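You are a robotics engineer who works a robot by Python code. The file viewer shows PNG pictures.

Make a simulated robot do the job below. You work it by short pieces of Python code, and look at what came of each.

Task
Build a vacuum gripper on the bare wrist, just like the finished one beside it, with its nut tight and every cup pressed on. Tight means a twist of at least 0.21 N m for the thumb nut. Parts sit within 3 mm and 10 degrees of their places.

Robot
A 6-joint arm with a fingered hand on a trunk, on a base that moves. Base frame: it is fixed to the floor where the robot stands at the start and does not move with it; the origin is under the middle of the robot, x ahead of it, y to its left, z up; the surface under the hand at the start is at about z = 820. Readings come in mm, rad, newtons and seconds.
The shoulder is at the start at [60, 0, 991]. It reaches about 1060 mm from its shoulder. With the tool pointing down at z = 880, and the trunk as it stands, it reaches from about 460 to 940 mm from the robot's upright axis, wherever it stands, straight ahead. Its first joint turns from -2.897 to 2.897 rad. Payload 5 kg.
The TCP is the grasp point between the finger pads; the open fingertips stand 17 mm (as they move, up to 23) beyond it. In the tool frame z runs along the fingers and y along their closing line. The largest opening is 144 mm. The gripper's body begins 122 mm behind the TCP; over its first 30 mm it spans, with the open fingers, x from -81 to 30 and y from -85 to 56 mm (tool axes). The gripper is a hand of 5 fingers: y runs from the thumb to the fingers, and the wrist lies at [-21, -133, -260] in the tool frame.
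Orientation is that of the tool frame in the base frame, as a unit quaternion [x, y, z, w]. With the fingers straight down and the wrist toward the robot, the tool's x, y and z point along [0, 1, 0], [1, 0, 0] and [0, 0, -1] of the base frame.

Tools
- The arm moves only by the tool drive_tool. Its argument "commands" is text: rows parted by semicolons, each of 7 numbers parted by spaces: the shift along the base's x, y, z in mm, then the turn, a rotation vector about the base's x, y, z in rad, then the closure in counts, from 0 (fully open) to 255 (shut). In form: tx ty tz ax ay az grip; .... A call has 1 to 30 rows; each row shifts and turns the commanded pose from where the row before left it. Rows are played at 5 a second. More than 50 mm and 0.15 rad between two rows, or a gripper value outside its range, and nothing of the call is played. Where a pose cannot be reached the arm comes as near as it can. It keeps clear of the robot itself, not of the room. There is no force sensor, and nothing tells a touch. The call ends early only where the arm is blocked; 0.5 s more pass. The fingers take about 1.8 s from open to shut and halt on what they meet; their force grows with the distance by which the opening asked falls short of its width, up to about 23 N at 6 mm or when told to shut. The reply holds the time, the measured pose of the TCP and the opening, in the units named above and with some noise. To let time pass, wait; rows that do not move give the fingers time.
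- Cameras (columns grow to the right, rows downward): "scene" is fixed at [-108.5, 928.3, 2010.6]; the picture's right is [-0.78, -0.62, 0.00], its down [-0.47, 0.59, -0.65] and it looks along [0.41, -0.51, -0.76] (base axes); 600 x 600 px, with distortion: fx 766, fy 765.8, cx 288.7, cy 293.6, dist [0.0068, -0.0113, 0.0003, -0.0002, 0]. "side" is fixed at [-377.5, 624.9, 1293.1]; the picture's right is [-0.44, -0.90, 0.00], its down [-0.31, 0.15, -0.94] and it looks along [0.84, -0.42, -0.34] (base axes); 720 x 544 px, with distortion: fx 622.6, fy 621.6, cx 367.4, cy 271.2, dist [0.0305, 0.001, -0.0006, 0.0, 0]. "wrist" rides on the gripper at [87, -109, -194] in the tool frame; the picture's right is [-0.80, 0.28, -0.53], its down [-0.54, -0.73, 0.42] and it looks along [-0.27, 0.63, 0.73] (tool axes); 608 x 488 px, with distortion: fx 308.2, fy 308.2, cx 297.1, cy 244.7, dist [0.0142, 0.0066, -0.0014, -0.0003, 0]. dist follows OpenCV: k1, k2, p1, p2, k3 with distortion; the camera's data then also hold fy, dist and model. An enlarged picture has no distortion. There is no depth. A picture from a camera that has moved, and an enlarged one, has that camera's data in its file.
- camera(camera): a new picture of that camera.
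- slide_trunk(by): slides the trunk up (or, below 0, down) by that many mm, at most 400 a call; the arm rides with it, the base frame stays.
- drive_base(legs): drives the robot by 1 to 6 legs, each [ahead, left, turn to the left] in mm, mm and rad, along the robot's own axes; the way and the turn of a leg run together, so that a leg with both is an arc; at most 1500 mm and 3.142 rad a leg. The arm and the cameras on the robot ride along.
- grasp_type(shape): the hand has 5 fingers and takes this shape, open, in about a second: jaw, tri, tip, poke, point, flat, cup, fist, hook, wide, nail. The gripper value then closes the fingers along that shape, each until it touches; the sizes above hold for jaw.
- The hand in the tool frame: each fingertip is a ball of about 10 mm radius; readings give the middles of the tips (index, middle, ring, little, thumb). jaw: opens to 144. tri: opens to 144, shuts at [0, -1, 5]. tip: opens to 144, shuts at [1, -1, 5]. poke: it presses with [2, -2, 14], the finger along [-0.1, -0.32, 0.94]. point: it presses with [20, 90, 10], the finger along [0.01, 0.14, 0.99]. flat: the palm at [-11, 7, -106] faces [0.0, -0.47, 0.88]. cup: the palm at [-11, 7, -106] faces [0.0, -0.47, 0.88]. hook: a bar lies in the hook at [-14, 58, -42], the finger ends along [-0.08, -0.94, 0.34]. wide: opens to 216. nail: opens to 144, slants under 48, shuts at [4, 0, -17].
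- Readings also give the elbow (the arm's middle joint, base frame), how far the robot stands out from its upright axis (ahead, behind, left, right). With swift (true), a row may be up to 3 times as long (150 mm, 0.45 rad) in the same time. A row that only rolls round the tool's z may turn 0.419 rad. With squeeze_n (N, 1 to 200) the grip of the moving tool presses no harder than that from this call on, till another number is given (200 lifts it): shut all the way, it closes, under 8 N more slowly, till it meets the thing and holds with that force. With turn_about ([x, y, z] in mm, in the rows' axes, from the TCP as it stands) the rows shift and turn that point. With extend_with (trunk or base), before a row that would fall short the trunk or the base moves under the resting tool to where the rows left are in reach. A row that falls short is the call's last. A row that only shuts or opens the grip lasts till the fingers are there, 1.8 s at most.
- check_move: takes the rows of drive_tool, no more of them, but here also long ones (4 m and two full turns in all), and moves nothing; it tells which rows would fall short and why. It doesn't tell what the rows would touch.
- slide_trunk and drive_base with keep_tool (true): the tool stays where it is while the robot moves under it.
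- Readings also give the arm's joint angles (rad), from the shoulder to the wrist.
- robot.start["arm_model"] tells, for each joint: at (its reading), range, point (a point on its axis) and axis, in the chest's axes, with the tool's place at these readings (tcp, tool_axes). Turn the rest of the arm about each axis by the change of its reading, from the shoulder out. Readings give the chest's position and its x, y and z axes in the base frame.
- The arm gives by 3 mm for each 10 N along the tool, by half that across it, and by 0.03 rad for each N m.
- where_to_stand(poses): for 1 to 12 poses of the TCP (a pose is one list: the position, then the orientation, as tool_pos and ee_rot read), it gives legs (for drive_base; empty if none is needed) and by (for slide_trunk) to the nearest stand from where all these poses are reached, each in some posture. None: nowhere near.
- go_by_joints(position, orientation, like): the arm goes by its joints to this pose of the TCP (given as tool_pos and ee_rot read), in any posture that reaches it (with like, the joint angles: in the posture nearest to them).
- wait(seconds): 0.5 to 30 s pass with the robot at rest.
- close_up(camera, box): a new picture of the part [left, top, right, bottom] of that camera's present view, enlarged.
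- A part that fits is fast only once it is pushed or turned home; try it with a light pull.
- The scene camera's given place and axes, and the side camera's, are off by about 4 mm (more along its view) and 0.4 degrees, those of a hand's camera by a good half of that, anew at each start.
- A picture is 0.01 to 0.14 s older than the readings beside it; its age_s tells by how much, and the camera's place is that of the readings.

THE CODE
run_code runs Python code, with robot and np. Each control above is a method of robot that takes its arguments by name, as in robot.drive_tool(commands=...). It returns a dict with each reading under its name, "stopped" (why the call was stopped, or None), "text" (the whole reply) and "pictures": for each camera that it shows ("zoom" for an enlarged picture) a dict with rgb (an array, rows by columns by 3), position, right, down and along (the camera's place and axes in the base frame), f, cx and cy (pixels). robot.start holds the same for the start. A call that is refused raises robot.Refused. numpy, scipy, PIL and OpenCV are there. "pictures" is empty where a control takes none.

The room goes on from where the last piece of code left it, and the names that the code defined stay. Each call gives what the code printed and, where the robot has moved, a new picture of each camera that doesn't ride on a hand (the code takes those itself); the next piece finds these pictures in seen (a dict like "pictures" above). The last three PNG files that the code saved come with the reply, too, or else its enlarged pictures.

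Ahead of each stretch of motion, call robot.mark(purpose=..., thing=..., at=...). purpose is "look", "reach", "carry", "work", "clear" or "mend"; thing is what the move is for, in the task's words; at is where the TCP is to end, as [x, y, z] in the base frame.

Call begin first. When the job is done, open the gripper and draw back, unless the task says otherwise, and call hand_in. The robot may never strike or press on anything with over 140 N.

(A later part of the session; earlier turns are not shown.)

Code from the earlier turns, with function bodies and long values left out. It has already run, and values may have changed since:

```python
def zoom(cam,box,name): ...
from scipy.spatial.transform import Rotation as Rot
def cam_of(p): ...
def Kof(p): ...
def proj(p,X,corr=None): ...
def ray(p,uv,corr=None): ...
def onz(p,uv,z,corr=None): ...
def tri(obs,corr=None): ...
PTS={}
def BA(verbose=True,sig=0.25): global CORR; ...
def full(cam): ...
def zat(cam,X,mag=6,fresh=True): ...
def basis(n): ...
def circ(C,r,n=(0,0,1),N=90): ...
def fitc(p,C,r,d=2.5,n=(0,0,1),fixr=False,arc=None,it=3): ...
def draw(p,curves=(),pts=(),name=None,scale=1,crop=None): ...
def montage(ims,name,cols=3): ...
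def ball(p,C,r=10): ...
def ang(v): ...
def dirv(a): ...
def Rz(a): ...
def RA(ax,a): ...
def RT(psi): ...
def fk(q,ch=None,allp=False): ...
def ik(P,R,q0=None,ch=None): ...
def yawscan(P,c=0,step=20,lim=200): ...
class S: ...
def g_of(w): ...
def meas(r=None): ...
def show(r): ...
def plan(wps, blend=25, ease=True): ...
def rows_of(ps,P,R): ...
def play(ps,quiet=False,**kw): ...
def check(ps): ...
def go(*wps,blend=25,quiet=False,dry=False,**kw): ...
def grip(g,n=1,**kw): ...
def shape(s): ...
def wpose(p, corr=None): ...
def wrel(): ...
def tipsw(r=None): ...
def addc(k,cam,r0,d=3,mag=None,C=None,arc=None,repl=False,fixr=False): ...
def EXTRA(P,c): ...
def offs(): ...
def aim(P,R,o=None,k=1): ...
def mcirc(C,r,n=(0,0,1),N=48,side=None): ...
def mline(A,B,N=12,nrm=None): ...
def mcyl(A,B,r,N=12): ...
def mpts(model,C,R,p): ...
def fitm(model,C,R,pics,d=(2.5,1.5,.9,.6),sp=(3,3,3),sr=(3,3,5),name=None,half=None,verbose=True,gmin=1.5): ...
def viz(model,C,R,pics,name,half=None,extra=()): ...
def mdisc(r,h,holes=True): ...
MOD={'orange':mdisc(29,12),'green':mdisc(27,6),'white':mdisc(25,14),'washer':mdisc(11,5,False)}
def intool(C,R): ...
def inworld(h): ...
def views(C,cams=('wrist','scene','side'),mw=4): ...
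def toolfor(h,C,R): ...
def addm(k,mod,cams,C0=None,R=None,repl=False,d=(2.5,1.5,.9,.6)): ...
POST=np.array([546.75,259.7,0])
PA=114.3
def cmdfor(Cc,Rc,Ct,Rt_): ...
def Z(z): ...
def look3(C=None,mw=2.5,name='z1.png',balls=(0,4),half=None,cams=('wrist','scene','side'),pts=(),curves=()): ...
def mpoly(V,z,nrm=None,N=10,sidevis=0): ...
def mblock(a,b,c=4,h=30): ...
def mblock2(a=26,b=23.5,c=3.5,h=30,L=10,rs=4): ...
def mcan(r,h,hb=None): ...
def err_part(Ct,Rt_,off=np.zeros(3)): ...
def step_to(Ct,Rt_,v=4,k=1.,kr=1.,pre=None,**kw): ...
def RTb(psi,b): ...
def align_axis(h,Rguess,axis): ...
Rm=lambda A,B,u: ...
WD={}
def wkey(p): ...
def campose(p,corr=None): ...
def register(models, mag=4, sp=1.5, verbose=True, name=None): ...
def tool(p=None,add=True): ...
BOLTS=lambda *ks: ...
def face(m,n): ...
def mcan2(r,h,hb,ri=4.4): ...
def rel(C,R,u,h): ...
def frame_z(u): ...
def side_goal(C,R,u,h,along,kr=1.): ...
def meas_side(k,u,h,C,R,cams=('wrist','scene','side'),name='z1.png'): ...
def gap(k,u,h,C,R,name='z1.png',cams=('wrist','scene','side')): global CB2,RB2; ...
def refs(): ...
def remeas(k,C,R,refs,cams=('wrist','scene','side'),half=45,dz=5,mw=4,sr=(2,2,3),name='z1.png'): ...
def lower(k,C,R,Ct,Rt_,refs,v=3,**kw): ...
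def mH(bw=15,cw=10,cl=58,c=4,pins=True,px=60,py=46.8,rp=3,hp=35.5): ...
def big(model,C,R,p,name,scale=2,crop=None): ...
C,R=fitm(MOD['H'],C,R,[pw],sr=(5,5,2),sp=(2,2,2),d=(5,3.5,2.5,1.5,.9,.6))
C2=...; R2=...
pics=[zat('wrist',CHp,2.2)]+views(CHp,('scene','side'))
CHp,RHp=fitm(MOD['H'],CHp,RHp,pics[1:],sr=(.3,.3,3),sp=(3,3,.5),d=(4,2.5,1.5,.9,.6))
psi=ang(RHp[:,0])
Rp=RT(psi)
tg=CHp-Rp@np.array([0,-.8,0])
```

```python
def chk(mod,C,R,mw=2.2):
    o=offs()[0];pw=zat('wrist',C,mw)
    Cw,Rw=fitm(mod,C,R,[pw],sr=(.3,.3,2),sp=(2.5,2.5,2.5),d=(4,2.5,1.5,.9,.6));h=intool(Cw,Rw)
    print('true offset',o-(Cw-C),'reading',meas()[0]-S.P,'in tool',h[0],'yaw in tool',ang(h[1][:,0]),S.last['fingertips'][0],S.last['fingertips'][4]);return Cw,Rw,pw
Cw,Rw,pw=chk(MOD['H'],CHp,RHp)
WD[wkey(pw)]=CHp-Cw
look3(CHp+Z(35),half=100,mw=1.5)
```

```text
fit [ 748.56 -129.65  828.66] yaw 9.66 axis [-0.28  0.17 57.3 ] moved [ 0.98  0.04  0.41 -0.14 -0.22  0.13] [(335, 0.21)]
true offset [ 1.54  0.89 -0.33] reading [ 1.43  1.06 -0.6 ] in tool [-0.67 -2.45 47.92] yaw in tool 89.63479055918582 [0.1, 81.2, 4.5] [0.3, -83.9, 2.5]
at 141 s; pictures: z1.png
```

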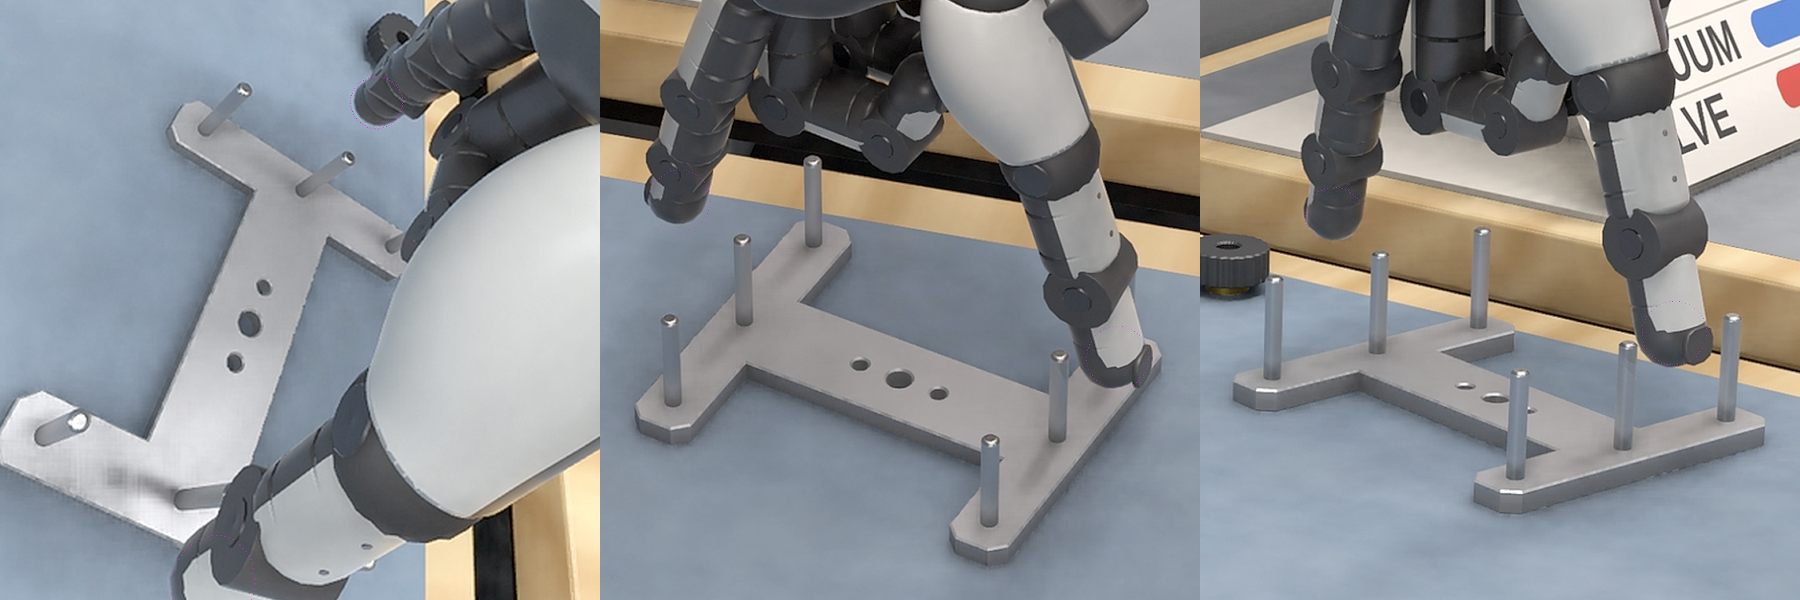

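```python
P=S.P+Rp@np.array([-.7,-1.5,0]);P[2]=858
go((P,None,None,7))
Cw,Rw,pw=chk(MOD['H'],CHp,RHp)
h=intool(Cw,Rw)
if abs(h[0][0])>0.9: play([(S.P+Rp@np.array([h[0][0],0,0]),S.R,S.g)],quiet=True)
grip(255,3,squeeze_n=7);print(S.last['fingertips'])
Cw,Rw,pw=chk(MOD['H'],CHp,RHp);held=intool(Cw,Rw)
WD[wkey(pw)]=CHp-Cw
look3(CHp+Z(25),half=90,mw=1.5)
```

```text
t 144.0 pos [ 748.2 -130.7  856.3] err [ 1.19 -0.2  -1.7 ] roterr(deg) [ 0.01 -0.16 -0.29] w 131.4 stopped None
fit [ 747.96 -130.58  827.87] yaw 9.66 axis [-0.2   0.12 57.3 ] moved [ 0.38 -0.89 -0.38 -0.09 -0.14  0.13] [(337, 0.23)]
true offset [ 0.11  0.58 -0.25] reading [ 1.19 -0.2  -1.7 ] in tool [ 0.03  0.57 29.72] yaw in tool 89.59376872643881 [0.1, 81.2, 4.5] [0.3, -83.9, 2.5]
t 147.2 pos [ 748.6 -130.9  857.3] err [ 1.59 -0.4  -0.7 ] roterr(deg) [ 0.09 -0.07 -0.36] w 126.8 stopped None
[[1.8, 69.8, 5.8], [-11.8, -5.0, -79.1], [-34.4, -8.4, -88.8], [-52.0, -9.1, -97.0], [0.3, -74.3, 5.3]]
fit [ 747.85 -130.64  827.74] yaw 9.78 axis [-0.16  0.16 57.3 ] moved [ 0.27 -0.95 -0.51 -0.13 -0.09  0.25] [(342, 0.21)]
true offset [0.11 0.68 0.31] reading [ 1.59 -0.4  -0.7 ] in tool [ 0.02  0.51 30.06] yaw in tool 89.43760734908908 [1.8, 69.8, 5.8] [0.3, -74.3, 5.3]
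at 147 s; pictures: scene, side, z1.png
```

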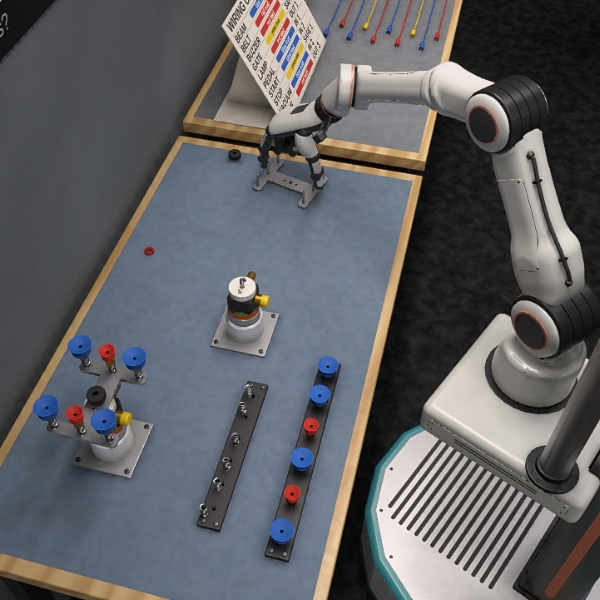

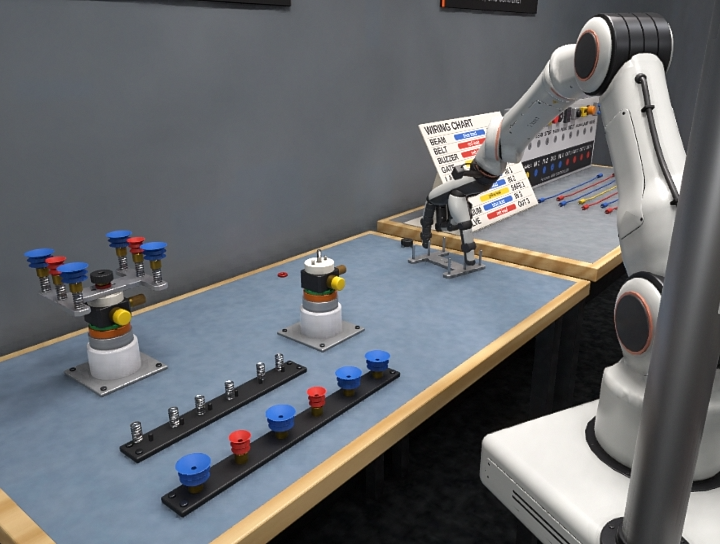

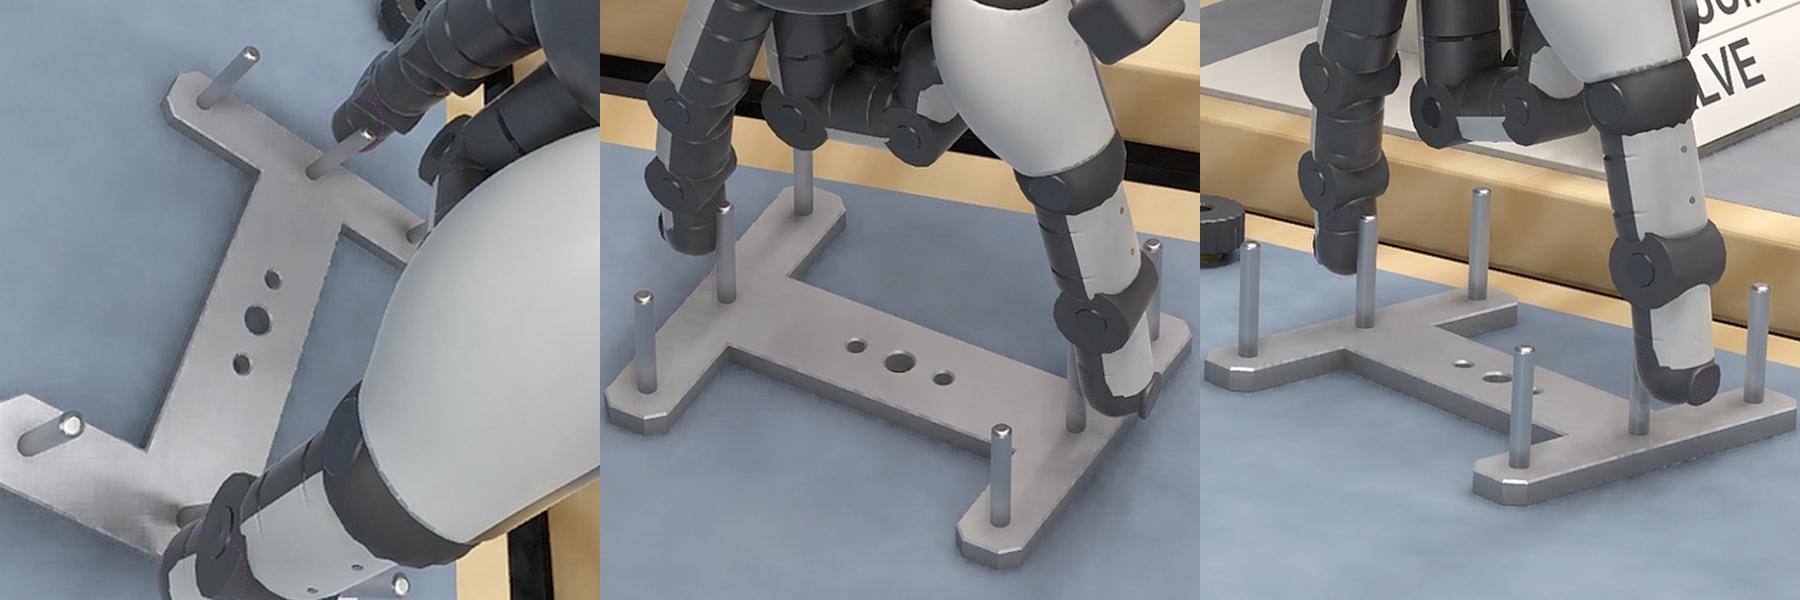

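```python
robot.mark(purpose='carry',thing='H plate',at=[547,260,990])
go((S.P+Z(8),None,None,4),(S.P+Z(20),None,None,8));print(S.last['fingertips'])
C,R=inworld(held);pw=zat('wrist',C,2.2)
Cw,Rw=fitm(MOD['H'],C,R,[pw],sr=(5,5,2),sp=(2,2,2),d=(5,3.5,2.5,1.5,.9,.6));h2=intool(Cw,Rw);print(h2[0],np.degrees(Rot.from_matrix(h2[1]@held[1].T).as_rotvec()))
pics=views(C,('scene','side'))
C,R=fitm(MOD['H'],Cw,Rw,pics,sr=(3,3,2),sp=(2,2,2),d=(3.5,2.5,1.5,.9,.6))
viz(MOD['H'],C,R,[pw]+pics,'z1.png');
```

```text
t 148.6 pos [ 747.1 -131.8  878.4] err [ 0.09 -1.3   0.4 ] roterr(deg) [ 0.01 -0.16 -0.29] w 126.9 stopped None
[[1.8, 69.8, 5.8], [-11.7, -2.3, -83.6], [-36.0, -6.5, -92.7], [-51.7, -8.0, -99.7], [0.3, -74.3, 5.3]]
fit [ 745.33 -131.03  849.76] yaw 9.91 axis [-0.12  1.02 57.29] moved [-1.31  0.28  1.16 -0.91  0.18  0.11] [(348, 0.28)]
[ 0.51 -0.74 28.89] [ 0.33 -0.87 -0.11]
fit [ 746.98 -131.09  848.43] yaw 9.78 axis [-0.3   1.08 57.29] moved [ 1.65 -0.06 -1.33 -0.06 -0.18 -0.13] [(387, 0.32), (403, 0.26)]
at 149 s; pictures: scene, side, z1.png
```

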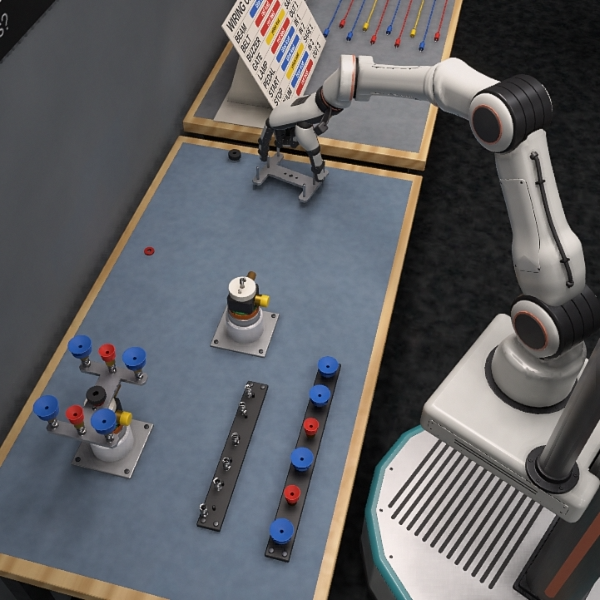

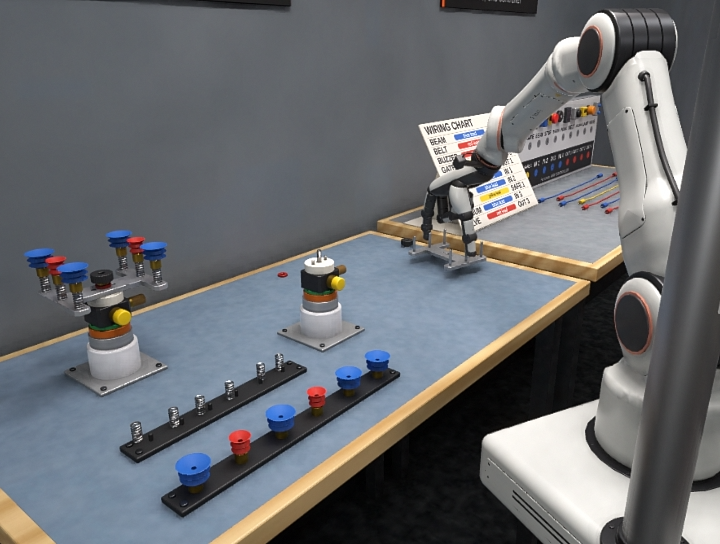

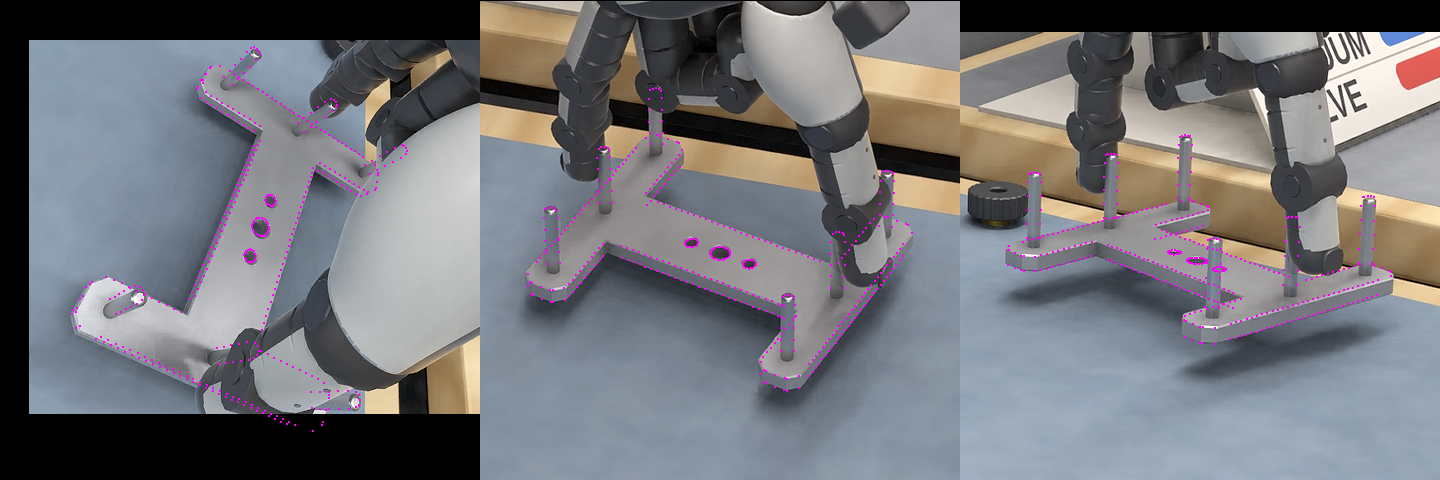

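```python
held=h2
Rt=RT(PA-180+(90-ang(held[1][:,0]))*-1 if False else PA-180);yw=ang((Rt@held[1])[:,0]);Rt=Rz(PA-180-yw)@Rt
P=POST+Z(973+8+9)-Rt@held[0];print(P,ang(Rt[:,1]))
ps=go((S.P+[-20,40,90],Rz(-8)@S.R,None,26),(P+[45,-85,18],Rz(14)@Rt,None,36),(P,Rt,None,22),blend=45,dry=True)
play(ps);print(S.last['fingertips'])
```

```text
[ 546.58  258.82 1018.89] -66.37657254119371
{'n': 18, 'err': 0.0, 'jump': np.float64(0.32), 'margin': np.float64(0.81), 'q': array([-0.73,  0.31,  0.  ,  1.44, -1.26,  1.97,  1.29])}
t 153.5 pos [ 547.3  258.3 1019.7] err [ 0.72 -0.52  0.81] roterr(deg) [ 0.16 -0.2  -0.08] w 122.4 stopped None
[[-0.7, 68.8, 5.9], [-11.7, -2.3, -83.6], [-35.7, -6.0, -93.4], [-51.7, -8.0, -99.7], [-0.2, -72.9, 3.0]]
at 154 s; pictures: scene, side
```

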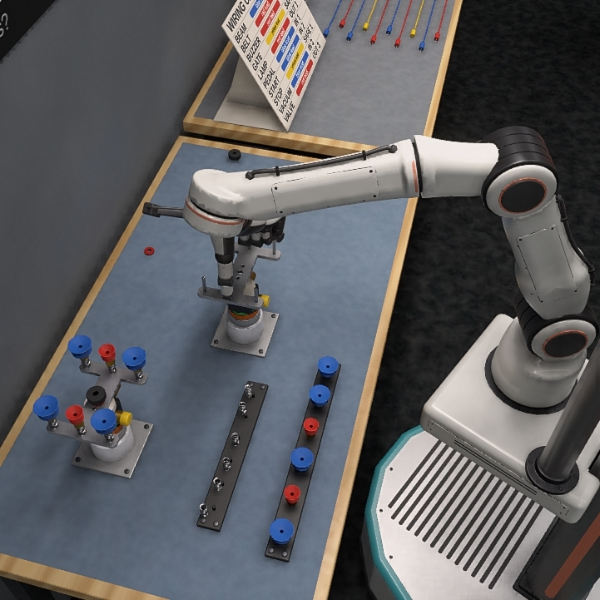

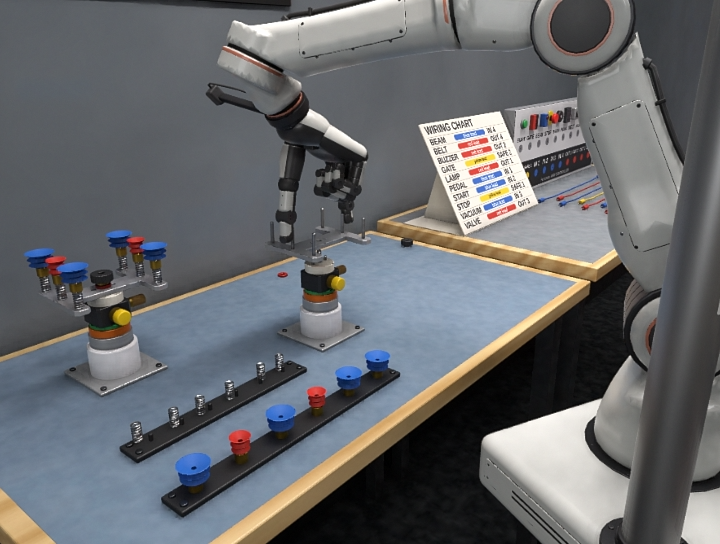

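```python
CW,RW=POST+Z(952.1),Rz(PA-180)
RF=BOLTS('b1','b2','b3','b4')
register(RF,name='z2.png')
C,R=inworld(held);print(C,R[:,2])
pics=[zat('wrist',C,2.2)]+views(C,('scene','side'))
C,R=fitm(MOD['H'],C,R,pics,sr=(3,3,2),sp=(3,3,3),d=(5,3.5,2.5,1.5,.9,.6))
viz(MOD['H'],C,R,pics,'z1.png');
```

```text
ref shift [-0.89 -0.16  0.07]
  ref shift [-0.86 -0.33  0.32]
  ref shift [-0.8  -0.3   0.28]
  ref shift [-0.8  -0.35  0.1 ]
wrist shift [ 0.81  0.23 -0.33]
[550.37 259.26 990.57] [0.02 0.   1.  ]
fit [550.02 258.53 988.56] yaw -65.22 axis [-1.31 -0.98 57.28] moved [-0.35 -0.73 -2.01  1.16 -2.24  0.47] [(349, 0.35), (330, 0.29), (392, 0.21)]
at 154 s; pictures: z2.png, z1.png
```

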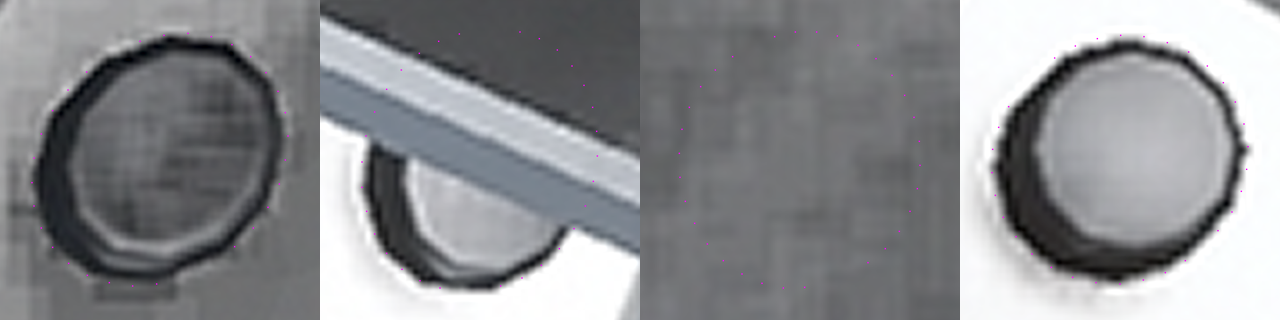

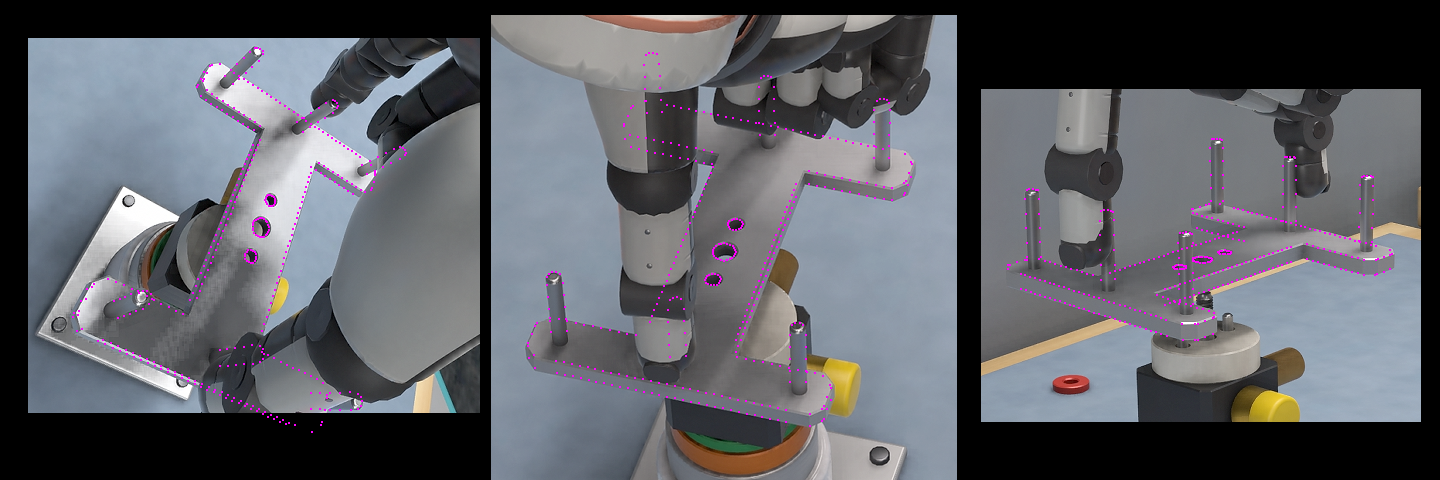

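```python
def measH(C,R):
    register(BOLTS('b1','b4'),verbose=False)
    pics=[zat('wrist',C,2.2)]+views(C,('scene','side'))
    C,R=fitm(MOD['H'],C,R,pics,sr=(3,3,2),sp=(3,3,3),d=(3.5,2.5,1.5,.9,.6))
    viz(MOD['H'],C,R,pics,'z1.png',45);print('off',C-R[:,2]*6-POST);return C,R
Rn=Rz(PA-180-ang(R[:,0]))@R
P1,R1=cmdfor(C,R,POST+Z(983.5)+R[:,2]*[5,5,0],Rn)
go((P1+Z(2),R1,None,2.5),(P1,None,None,2.5),blend=1)
C,R=measH(POST+Z(983.5),Rn)
```

```text
t 154.8 pos [ 544.3  259.2 1014.2] err [ 1.11 -0.74  0.36] roterr(deg) [ 0.05 -0.22 -0.07] w 122.4 stopped None
fit [546.02 260.13 983.49] yaw -65.76 axis [-1.3  -0.92 57.28] moved [-0.73  0.43 -0.01 -0.05  0.02 -0.06] [(363, 0.4), (309, 0.23), (385, 0.21)]
off [ -0.59   0.53 977.5 ]
at 155 s; pictures: scene, side, z1.png
```

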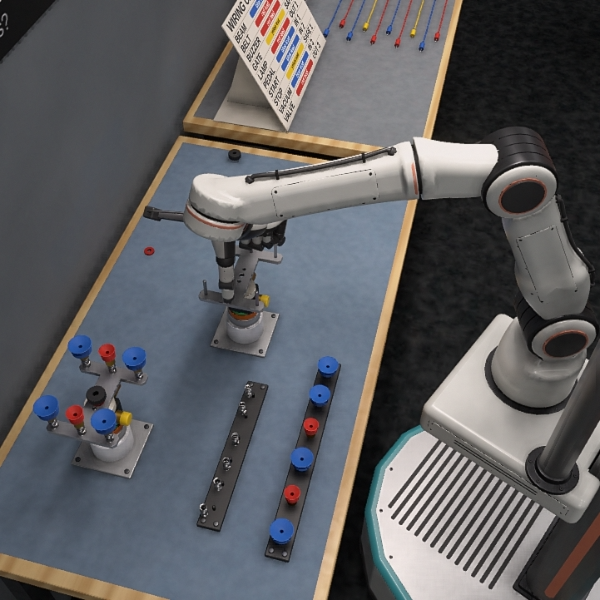

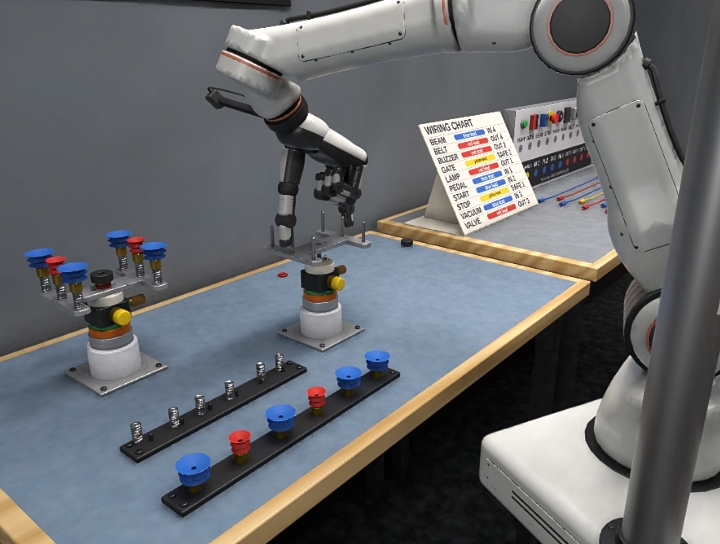

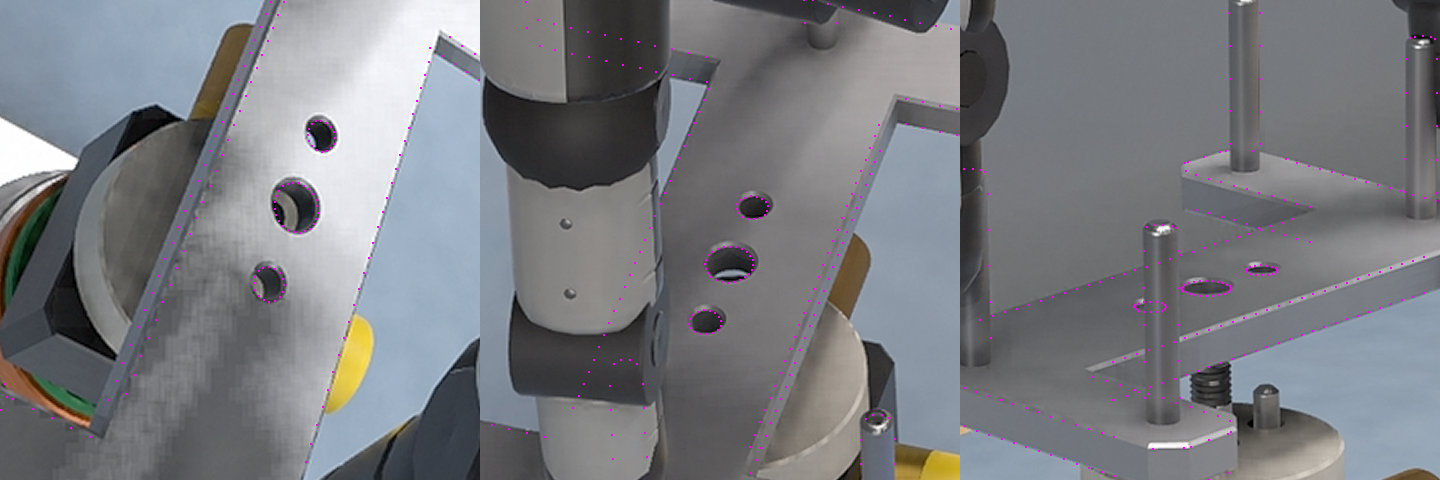

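```python
P1=S.P+[.45,-.4,0];z0=C[2]
go((P1-Z(1),None,None,2),(P1-Z(z0-969),None,None,3.5),blend=1)
e=meas()[0]-S.P
if e[2]<2.2: go((P1-Z(z0-960),None,None,3))
C,R=measH(POST+Z(z0-(P1[2]-S.P[2])),R)
```

```text
t 156.5 pos [545.6 259.4 997.1] err [ 1.96 -0.14 -2.24] roterr(deg) [ 0.05 -0.22 -0.07] w 124.8 stopped None
t 157.8 pos [545.1 260.1 990.7] err [1.46 0.56 0.36] roterr(deg) [ 0.07 -0.34 -0.07] w 124.1 stopped None
fit [546.91 259.79 959.74] yaw -65.50 axis [-0.66 -0.36 57.3 ] moved [ 0.16  0.09 -0.26 -0.56  0.64  0.25] [(365, 0.32), (313, 0.28), (394, 0.25)]
off [  0.23   0.13 953.74]
at 158 s; pictures: scene, side, z1.png
```

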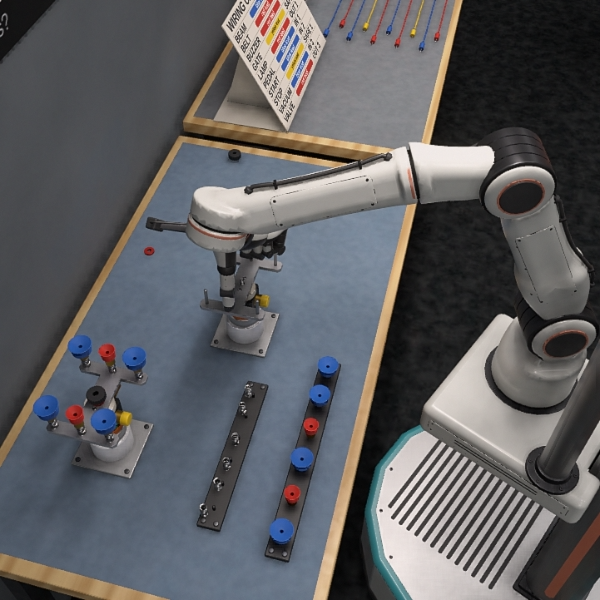

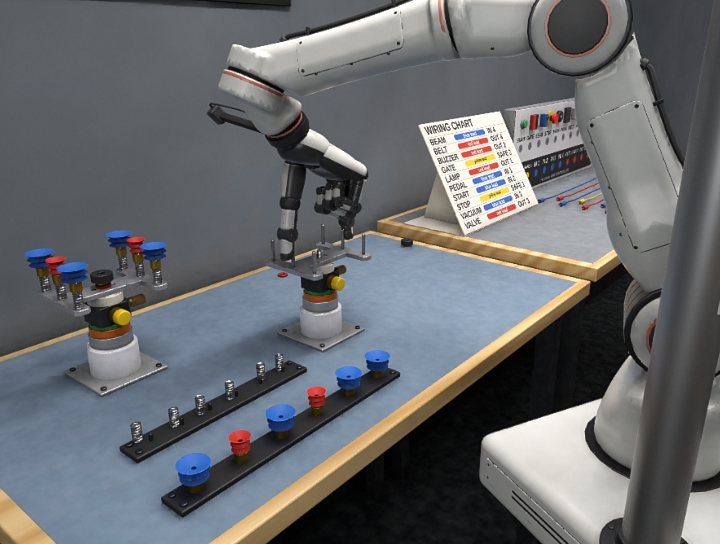

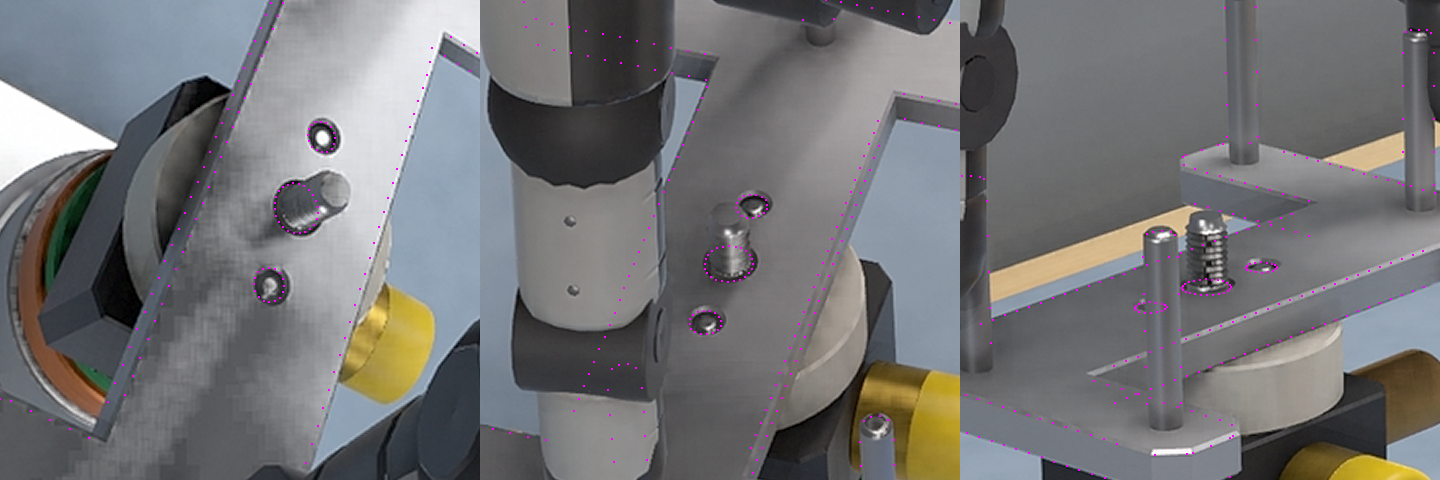

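```python
robot.mark(purpose='clear',thing='H plate',at=[600,255,1045])
play([(S.P,S.R,0)]*2)
go((S.P+Z(42),None,None,18),([600,255,1045],RT(-45),None,30),blend=20)
Wa=PTS['washer'].copy();Rp=RT(24)
tg=Wa-Rp@np.array([3.0,0.3,0]);tg[2]=815.6
robot.mark(purpose='reach',thing='red washer',at=list(tg))
shape('nail')
ps=go((tg+[-70,5,150],RT(12),g_of(32),46),(tg+Z(20),Rp,None,25),blend=55,dry=True)
play(ps);print(S.last['fingertips'],S.last['joint angles'])
```

```text
t 163.1 pos [543.  259.1 989.3] err [-0.64 -0.44 -1.04] roterr(deg) [ 0.07 -0.34 -0.07] w 139.9 stopped None
t 164.8 pos [ 603.   253.4 1046. ] err [ 3.  -1.6  1. ] roterr(deg) [0.21 0.09 0.03] w 139.9 stopped None
t 165.7 pos [ 602.8  253.4 1045.9] err [ 2.8 -1.6  0.9] roterr(deg) [ 0.3  -0.12 -0.08] w 139.9 stopped None
[[-0.6, 78.4, 5.2], [-12.3, -5.3, -67.4], [-36.0, -9.7, -79.3], [-51.8, -11.5, -88.6], [0.1, -83.4, 3.3]]
{'n': 14, 'err': 0.0, 'jump': np.float64(0.24), 'margin': np.float64(1.03), 'q': array([-0.22,  0.85,  0.  ,  1.06,  0.03,  0.7 , -0.51])}
t 169.6 pos [851.3 222.8 834.5] err [ 2.64 -2.03 -1.1 ] roterr(deg) [ 0.    0.   -0.08] w 32.6 stopped None
[[2.9, 25.7, -16.5], [-13.2, -5.8, -66.9], [-35.0, -9.8, -79.2], [-52.6, -11.6, -87.1], [2.7, -28.0, -18.5]] [-0.216, 0.852, 0.0, 1.052, 0.031, 0.709, -0.518]
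at 170 s; pictures: scene, side
```

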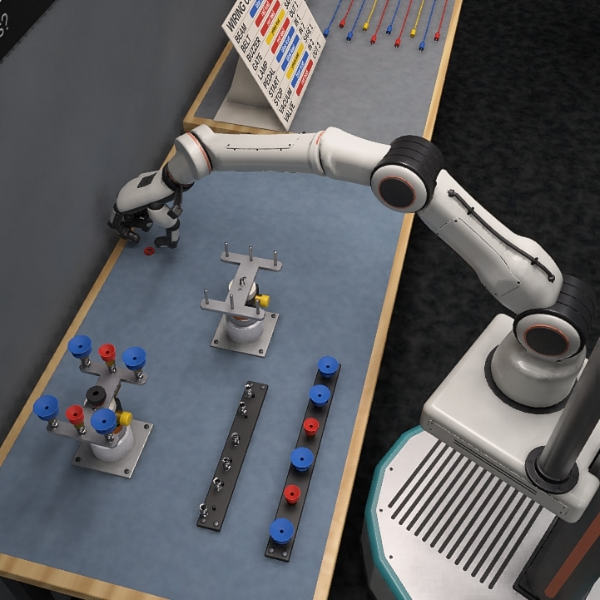

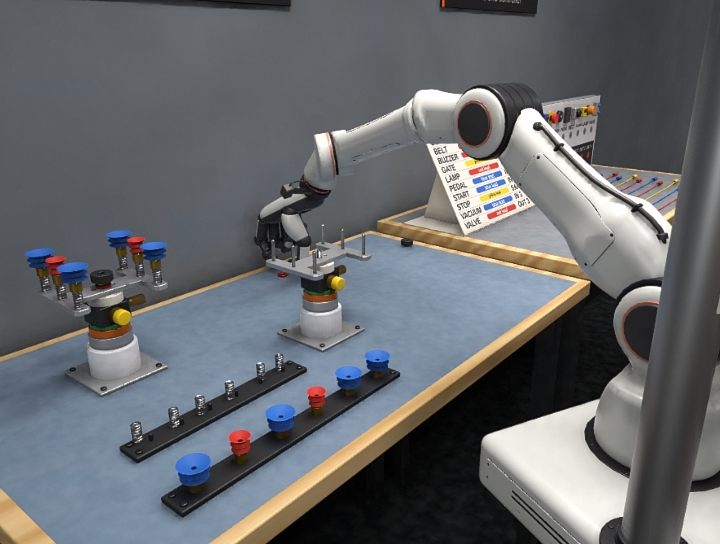

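```python
Cw,Rw,pw=chk(MOD['washer'],Wa,np.eye(3),5)
WD[wkey(pw)]=Wa-Cw
look3(Wa+Z(10),half=40,mw=4)
CHs,RHs=fitm(MOD['H'],POST+Z(960),Rz(PA-180),views(POST+Z(965),('scene','side')),sr=(1,1,2),sp=(2,2,2),d=(2,1.5,.9,.6))
N0=PTS['nut'].copy()
pn=views(N0-Z(8),('scene','side','wrist'))
montage([draw(p,scale=2,crop=(N0-Z(8),150)).resize((500,500)) for p in pn],'z2.png')
```

```text
fit [848.84 228.53 823.78] yaw 0.00 axis [ 0.03  0.   57.3 ] moved [ 1.13  0.83 -1.99 -0.    0.03  0.  ] [(124, 0.05)]
true offset [ 1.52 -1.75  1.31] reading [ 2.64 -2.03 -1.1 ] in tool [ 5.2  -0.37 11.15] yaw in tool 113.91257277213062 [2.9, 25.7, -16.5] [2.7, -28.0, -18.5]
fit [546.49 259.74 959.46] yaw -65.14 axis [-0.17 -0.08 57.3 ] moved [-0.26  0.04 -0.54  0.08 -0.17  0.56] [(366, 0.24), (343, 0.15)]
at 170 s; pictures: z1.png, z2.png
```

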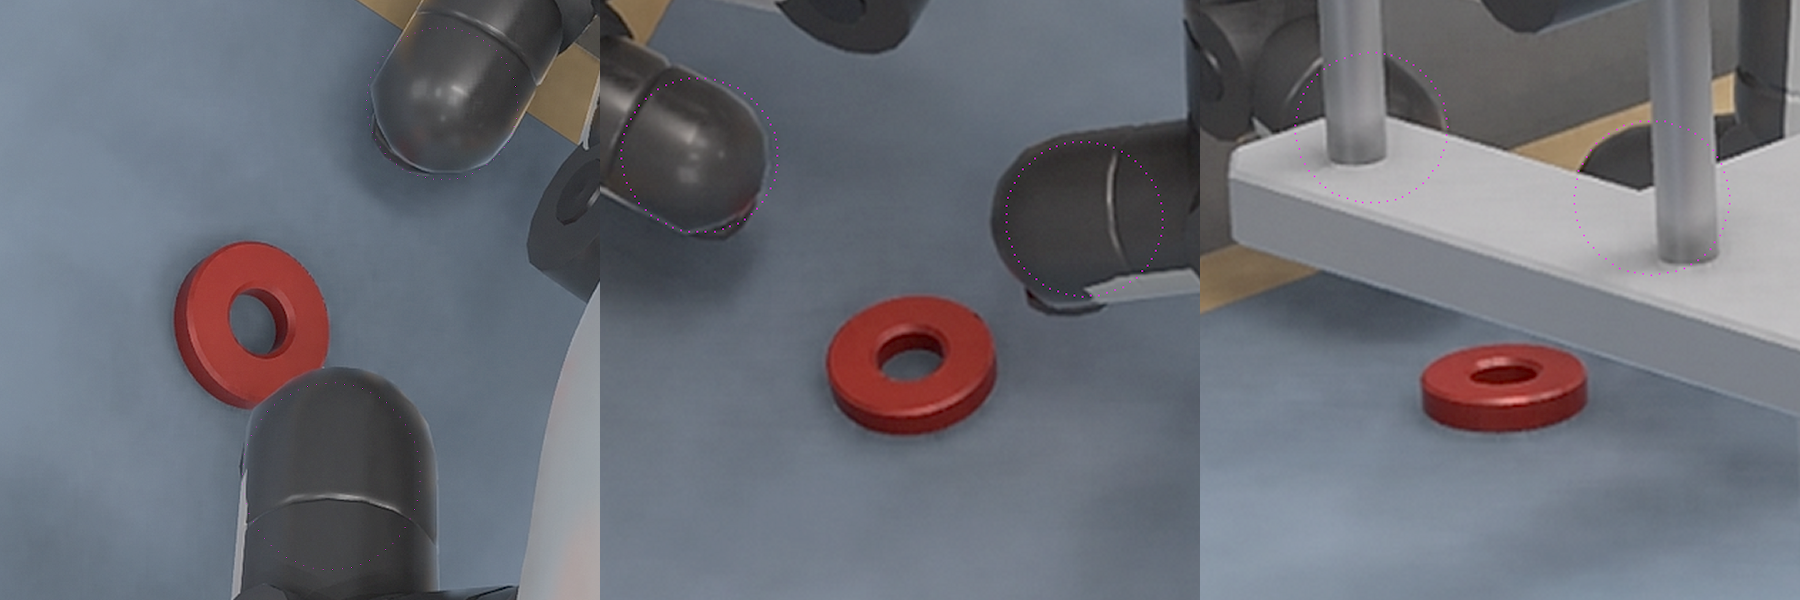

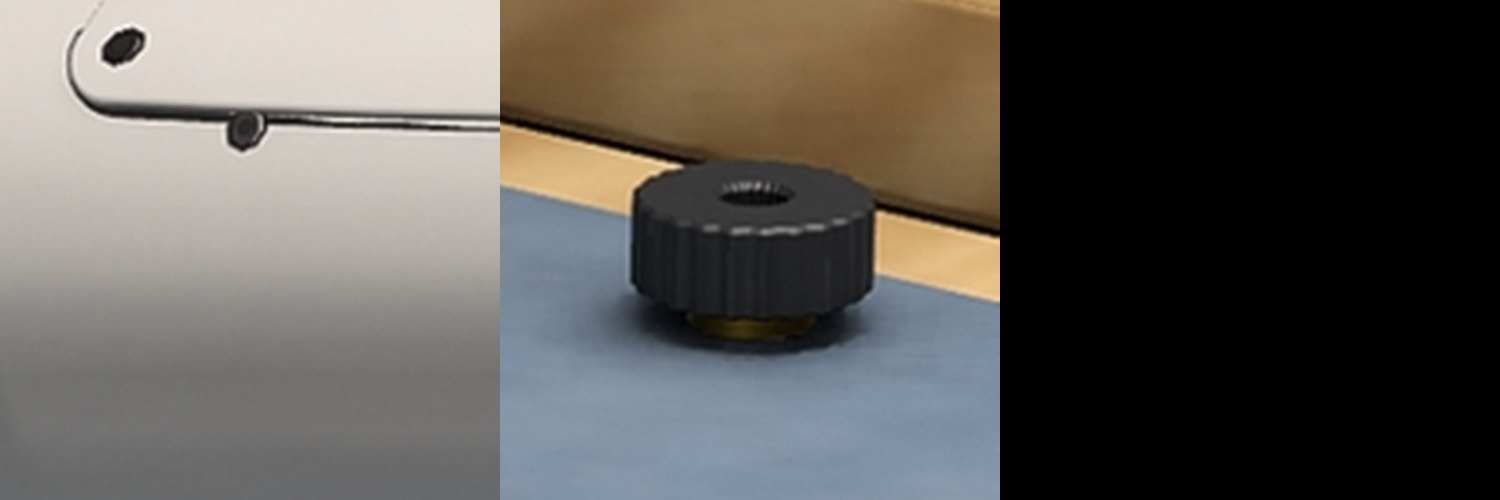

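```python
P=S.P+Rp@np.array([1.9,-.8,0]);P[2]=814.4
go((P+Z(10),None,None,7),(P,None,None,4),blend=4)
Cw,Rw,pw=chk(MOD['washer'],Wa,np.eye(3),5)
WD[wkey(pw)]=Wa-Cw
look3(Wa+Z(4),half=40,mw=4)
```

```text
t 171.1 pos [848.6 227.  816.4] err [1.45 0.76 2.  ] roterr(deg) [-0.03  0.16 -0.08] w 32.6 stopped None
fit [848.89 228.24 823.97] yaw 0.00 axis [ 0.03 -0.01 57.3 ] moved [ 1.18  0.55 -1.8   0.01  0.03  0.  ] [(129, 0.05)]
true offset [ 0.07 -0.7   2.97] reading [1.45 0.76 2.  ] in tool [ 1.79  1.31 -8.4 ] yaw in tool 114.0327410177317 [2.9, 25.7, -16.5] [2.7, -28.0, -18.5]
at 171 s; pictures: scene, side, z1.png
```

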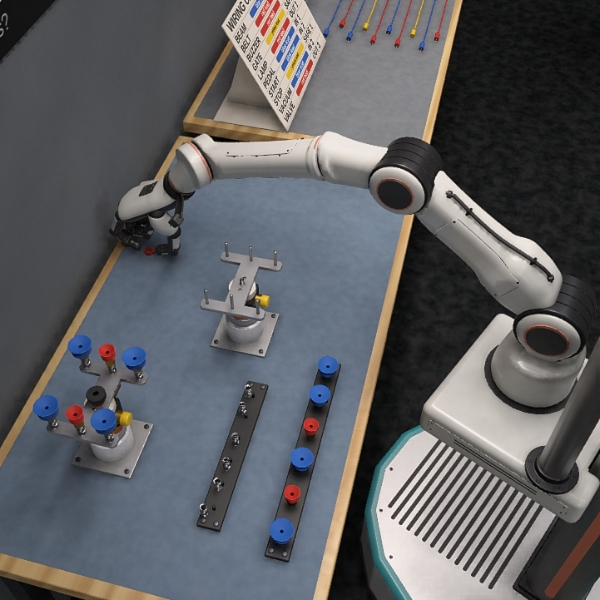

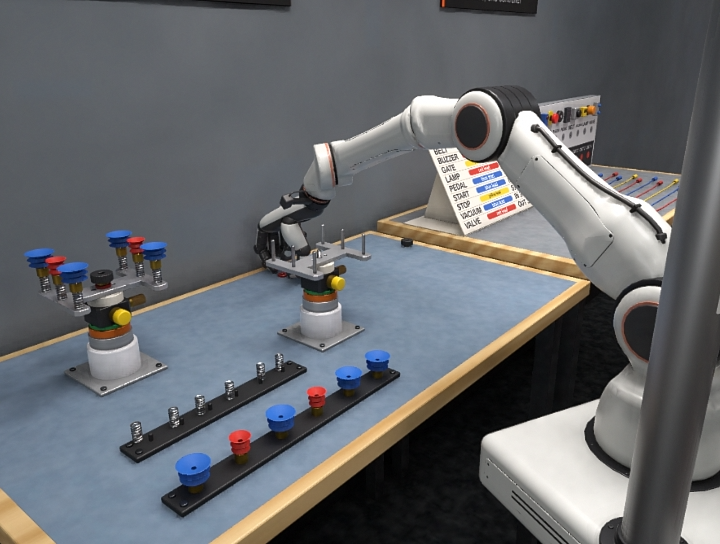

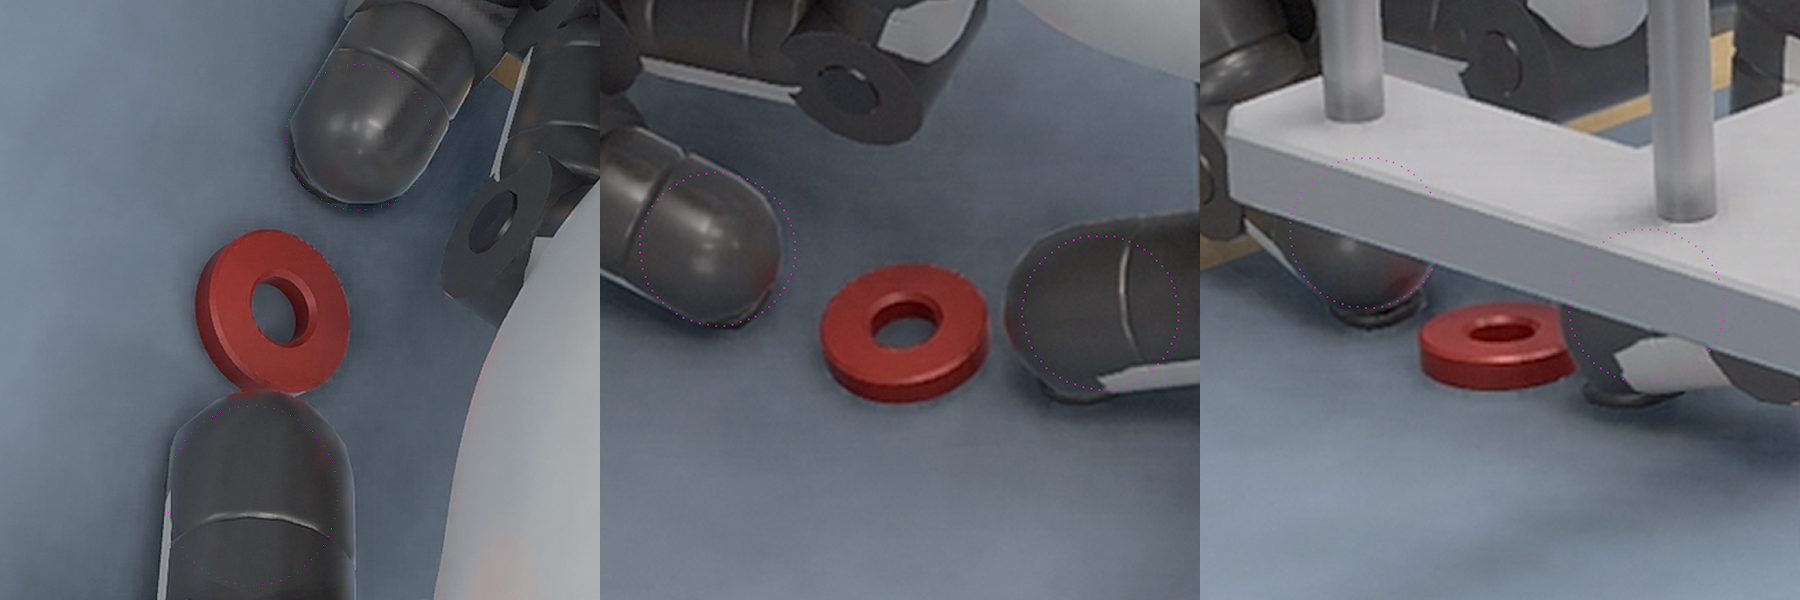

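```python
P=S.P+Rp@np.array([-1.1,0,0])+Z(.6)
play([(P,S.R,S.g)]+[(P,S.R,255)]*3,squeeze_n=5);print(S.last['fingertips'])
robot.mark(purpose='carry',thing='red washer',at=[545,257,960])
go((S.P+Z(8),None,None,4),(S.P+Z(24),None,None,8));print(S.last['fingertips'])
P_,R_=tool();C=P_+R_@np.array([3,0.5,-9]);pw=zat('wrist',C,6)
Cw,Rw=fitm(MOD['washer'],C,np.eye(3),[pw],sr=(8,8,.01),sp=(2,2,2),d=(4,2.5,1.5,.9,.6));held=intool(Cw,Rw);print(held[0],held[1][:,2])
look3(Cw,half=30,mw=5)
```

```text
t 173.8 pos [848.6 224.3 816.6] err [ 1.   -0.94  1.6 ] roterr(deg) [ 0.16  0.03 -0.08] w 12.1 stopped None
[[5.4, 14.6, -14.3], [-12.5, -4.3, -81.1], [-36.0, -6.5, -91.2], [-52.4, -7.3, -98.2], [3.0, -19.4, -17.5]]
t 175.2 pos [849.3 226.1 837.4] err [ 1.7   0.86 -1.6 ] roterr(deg) [ 0.    0.   -0.08] w 11.7 stopped None
[[5.4, 14.6, -14.3], [-12.5, -4.3, -81.1], [-36.0, -6.5, -91.2], [-52.4, -7.3, -98.2], [3.0, -19.4, -17.5]]
fit [845.47 228.37 845.68] yaw -0.01 axis [ 1.65  0.49 57.27] moved [-1.19 -0.13 -1.59 -0.49  1.65 -0.  ] [(91, 0.06)]
[ 3.36 -0.64 -7.4 ] [-0.    0.03 -1.  ]
at 175 s; pictures: scene, side, z1.png
```

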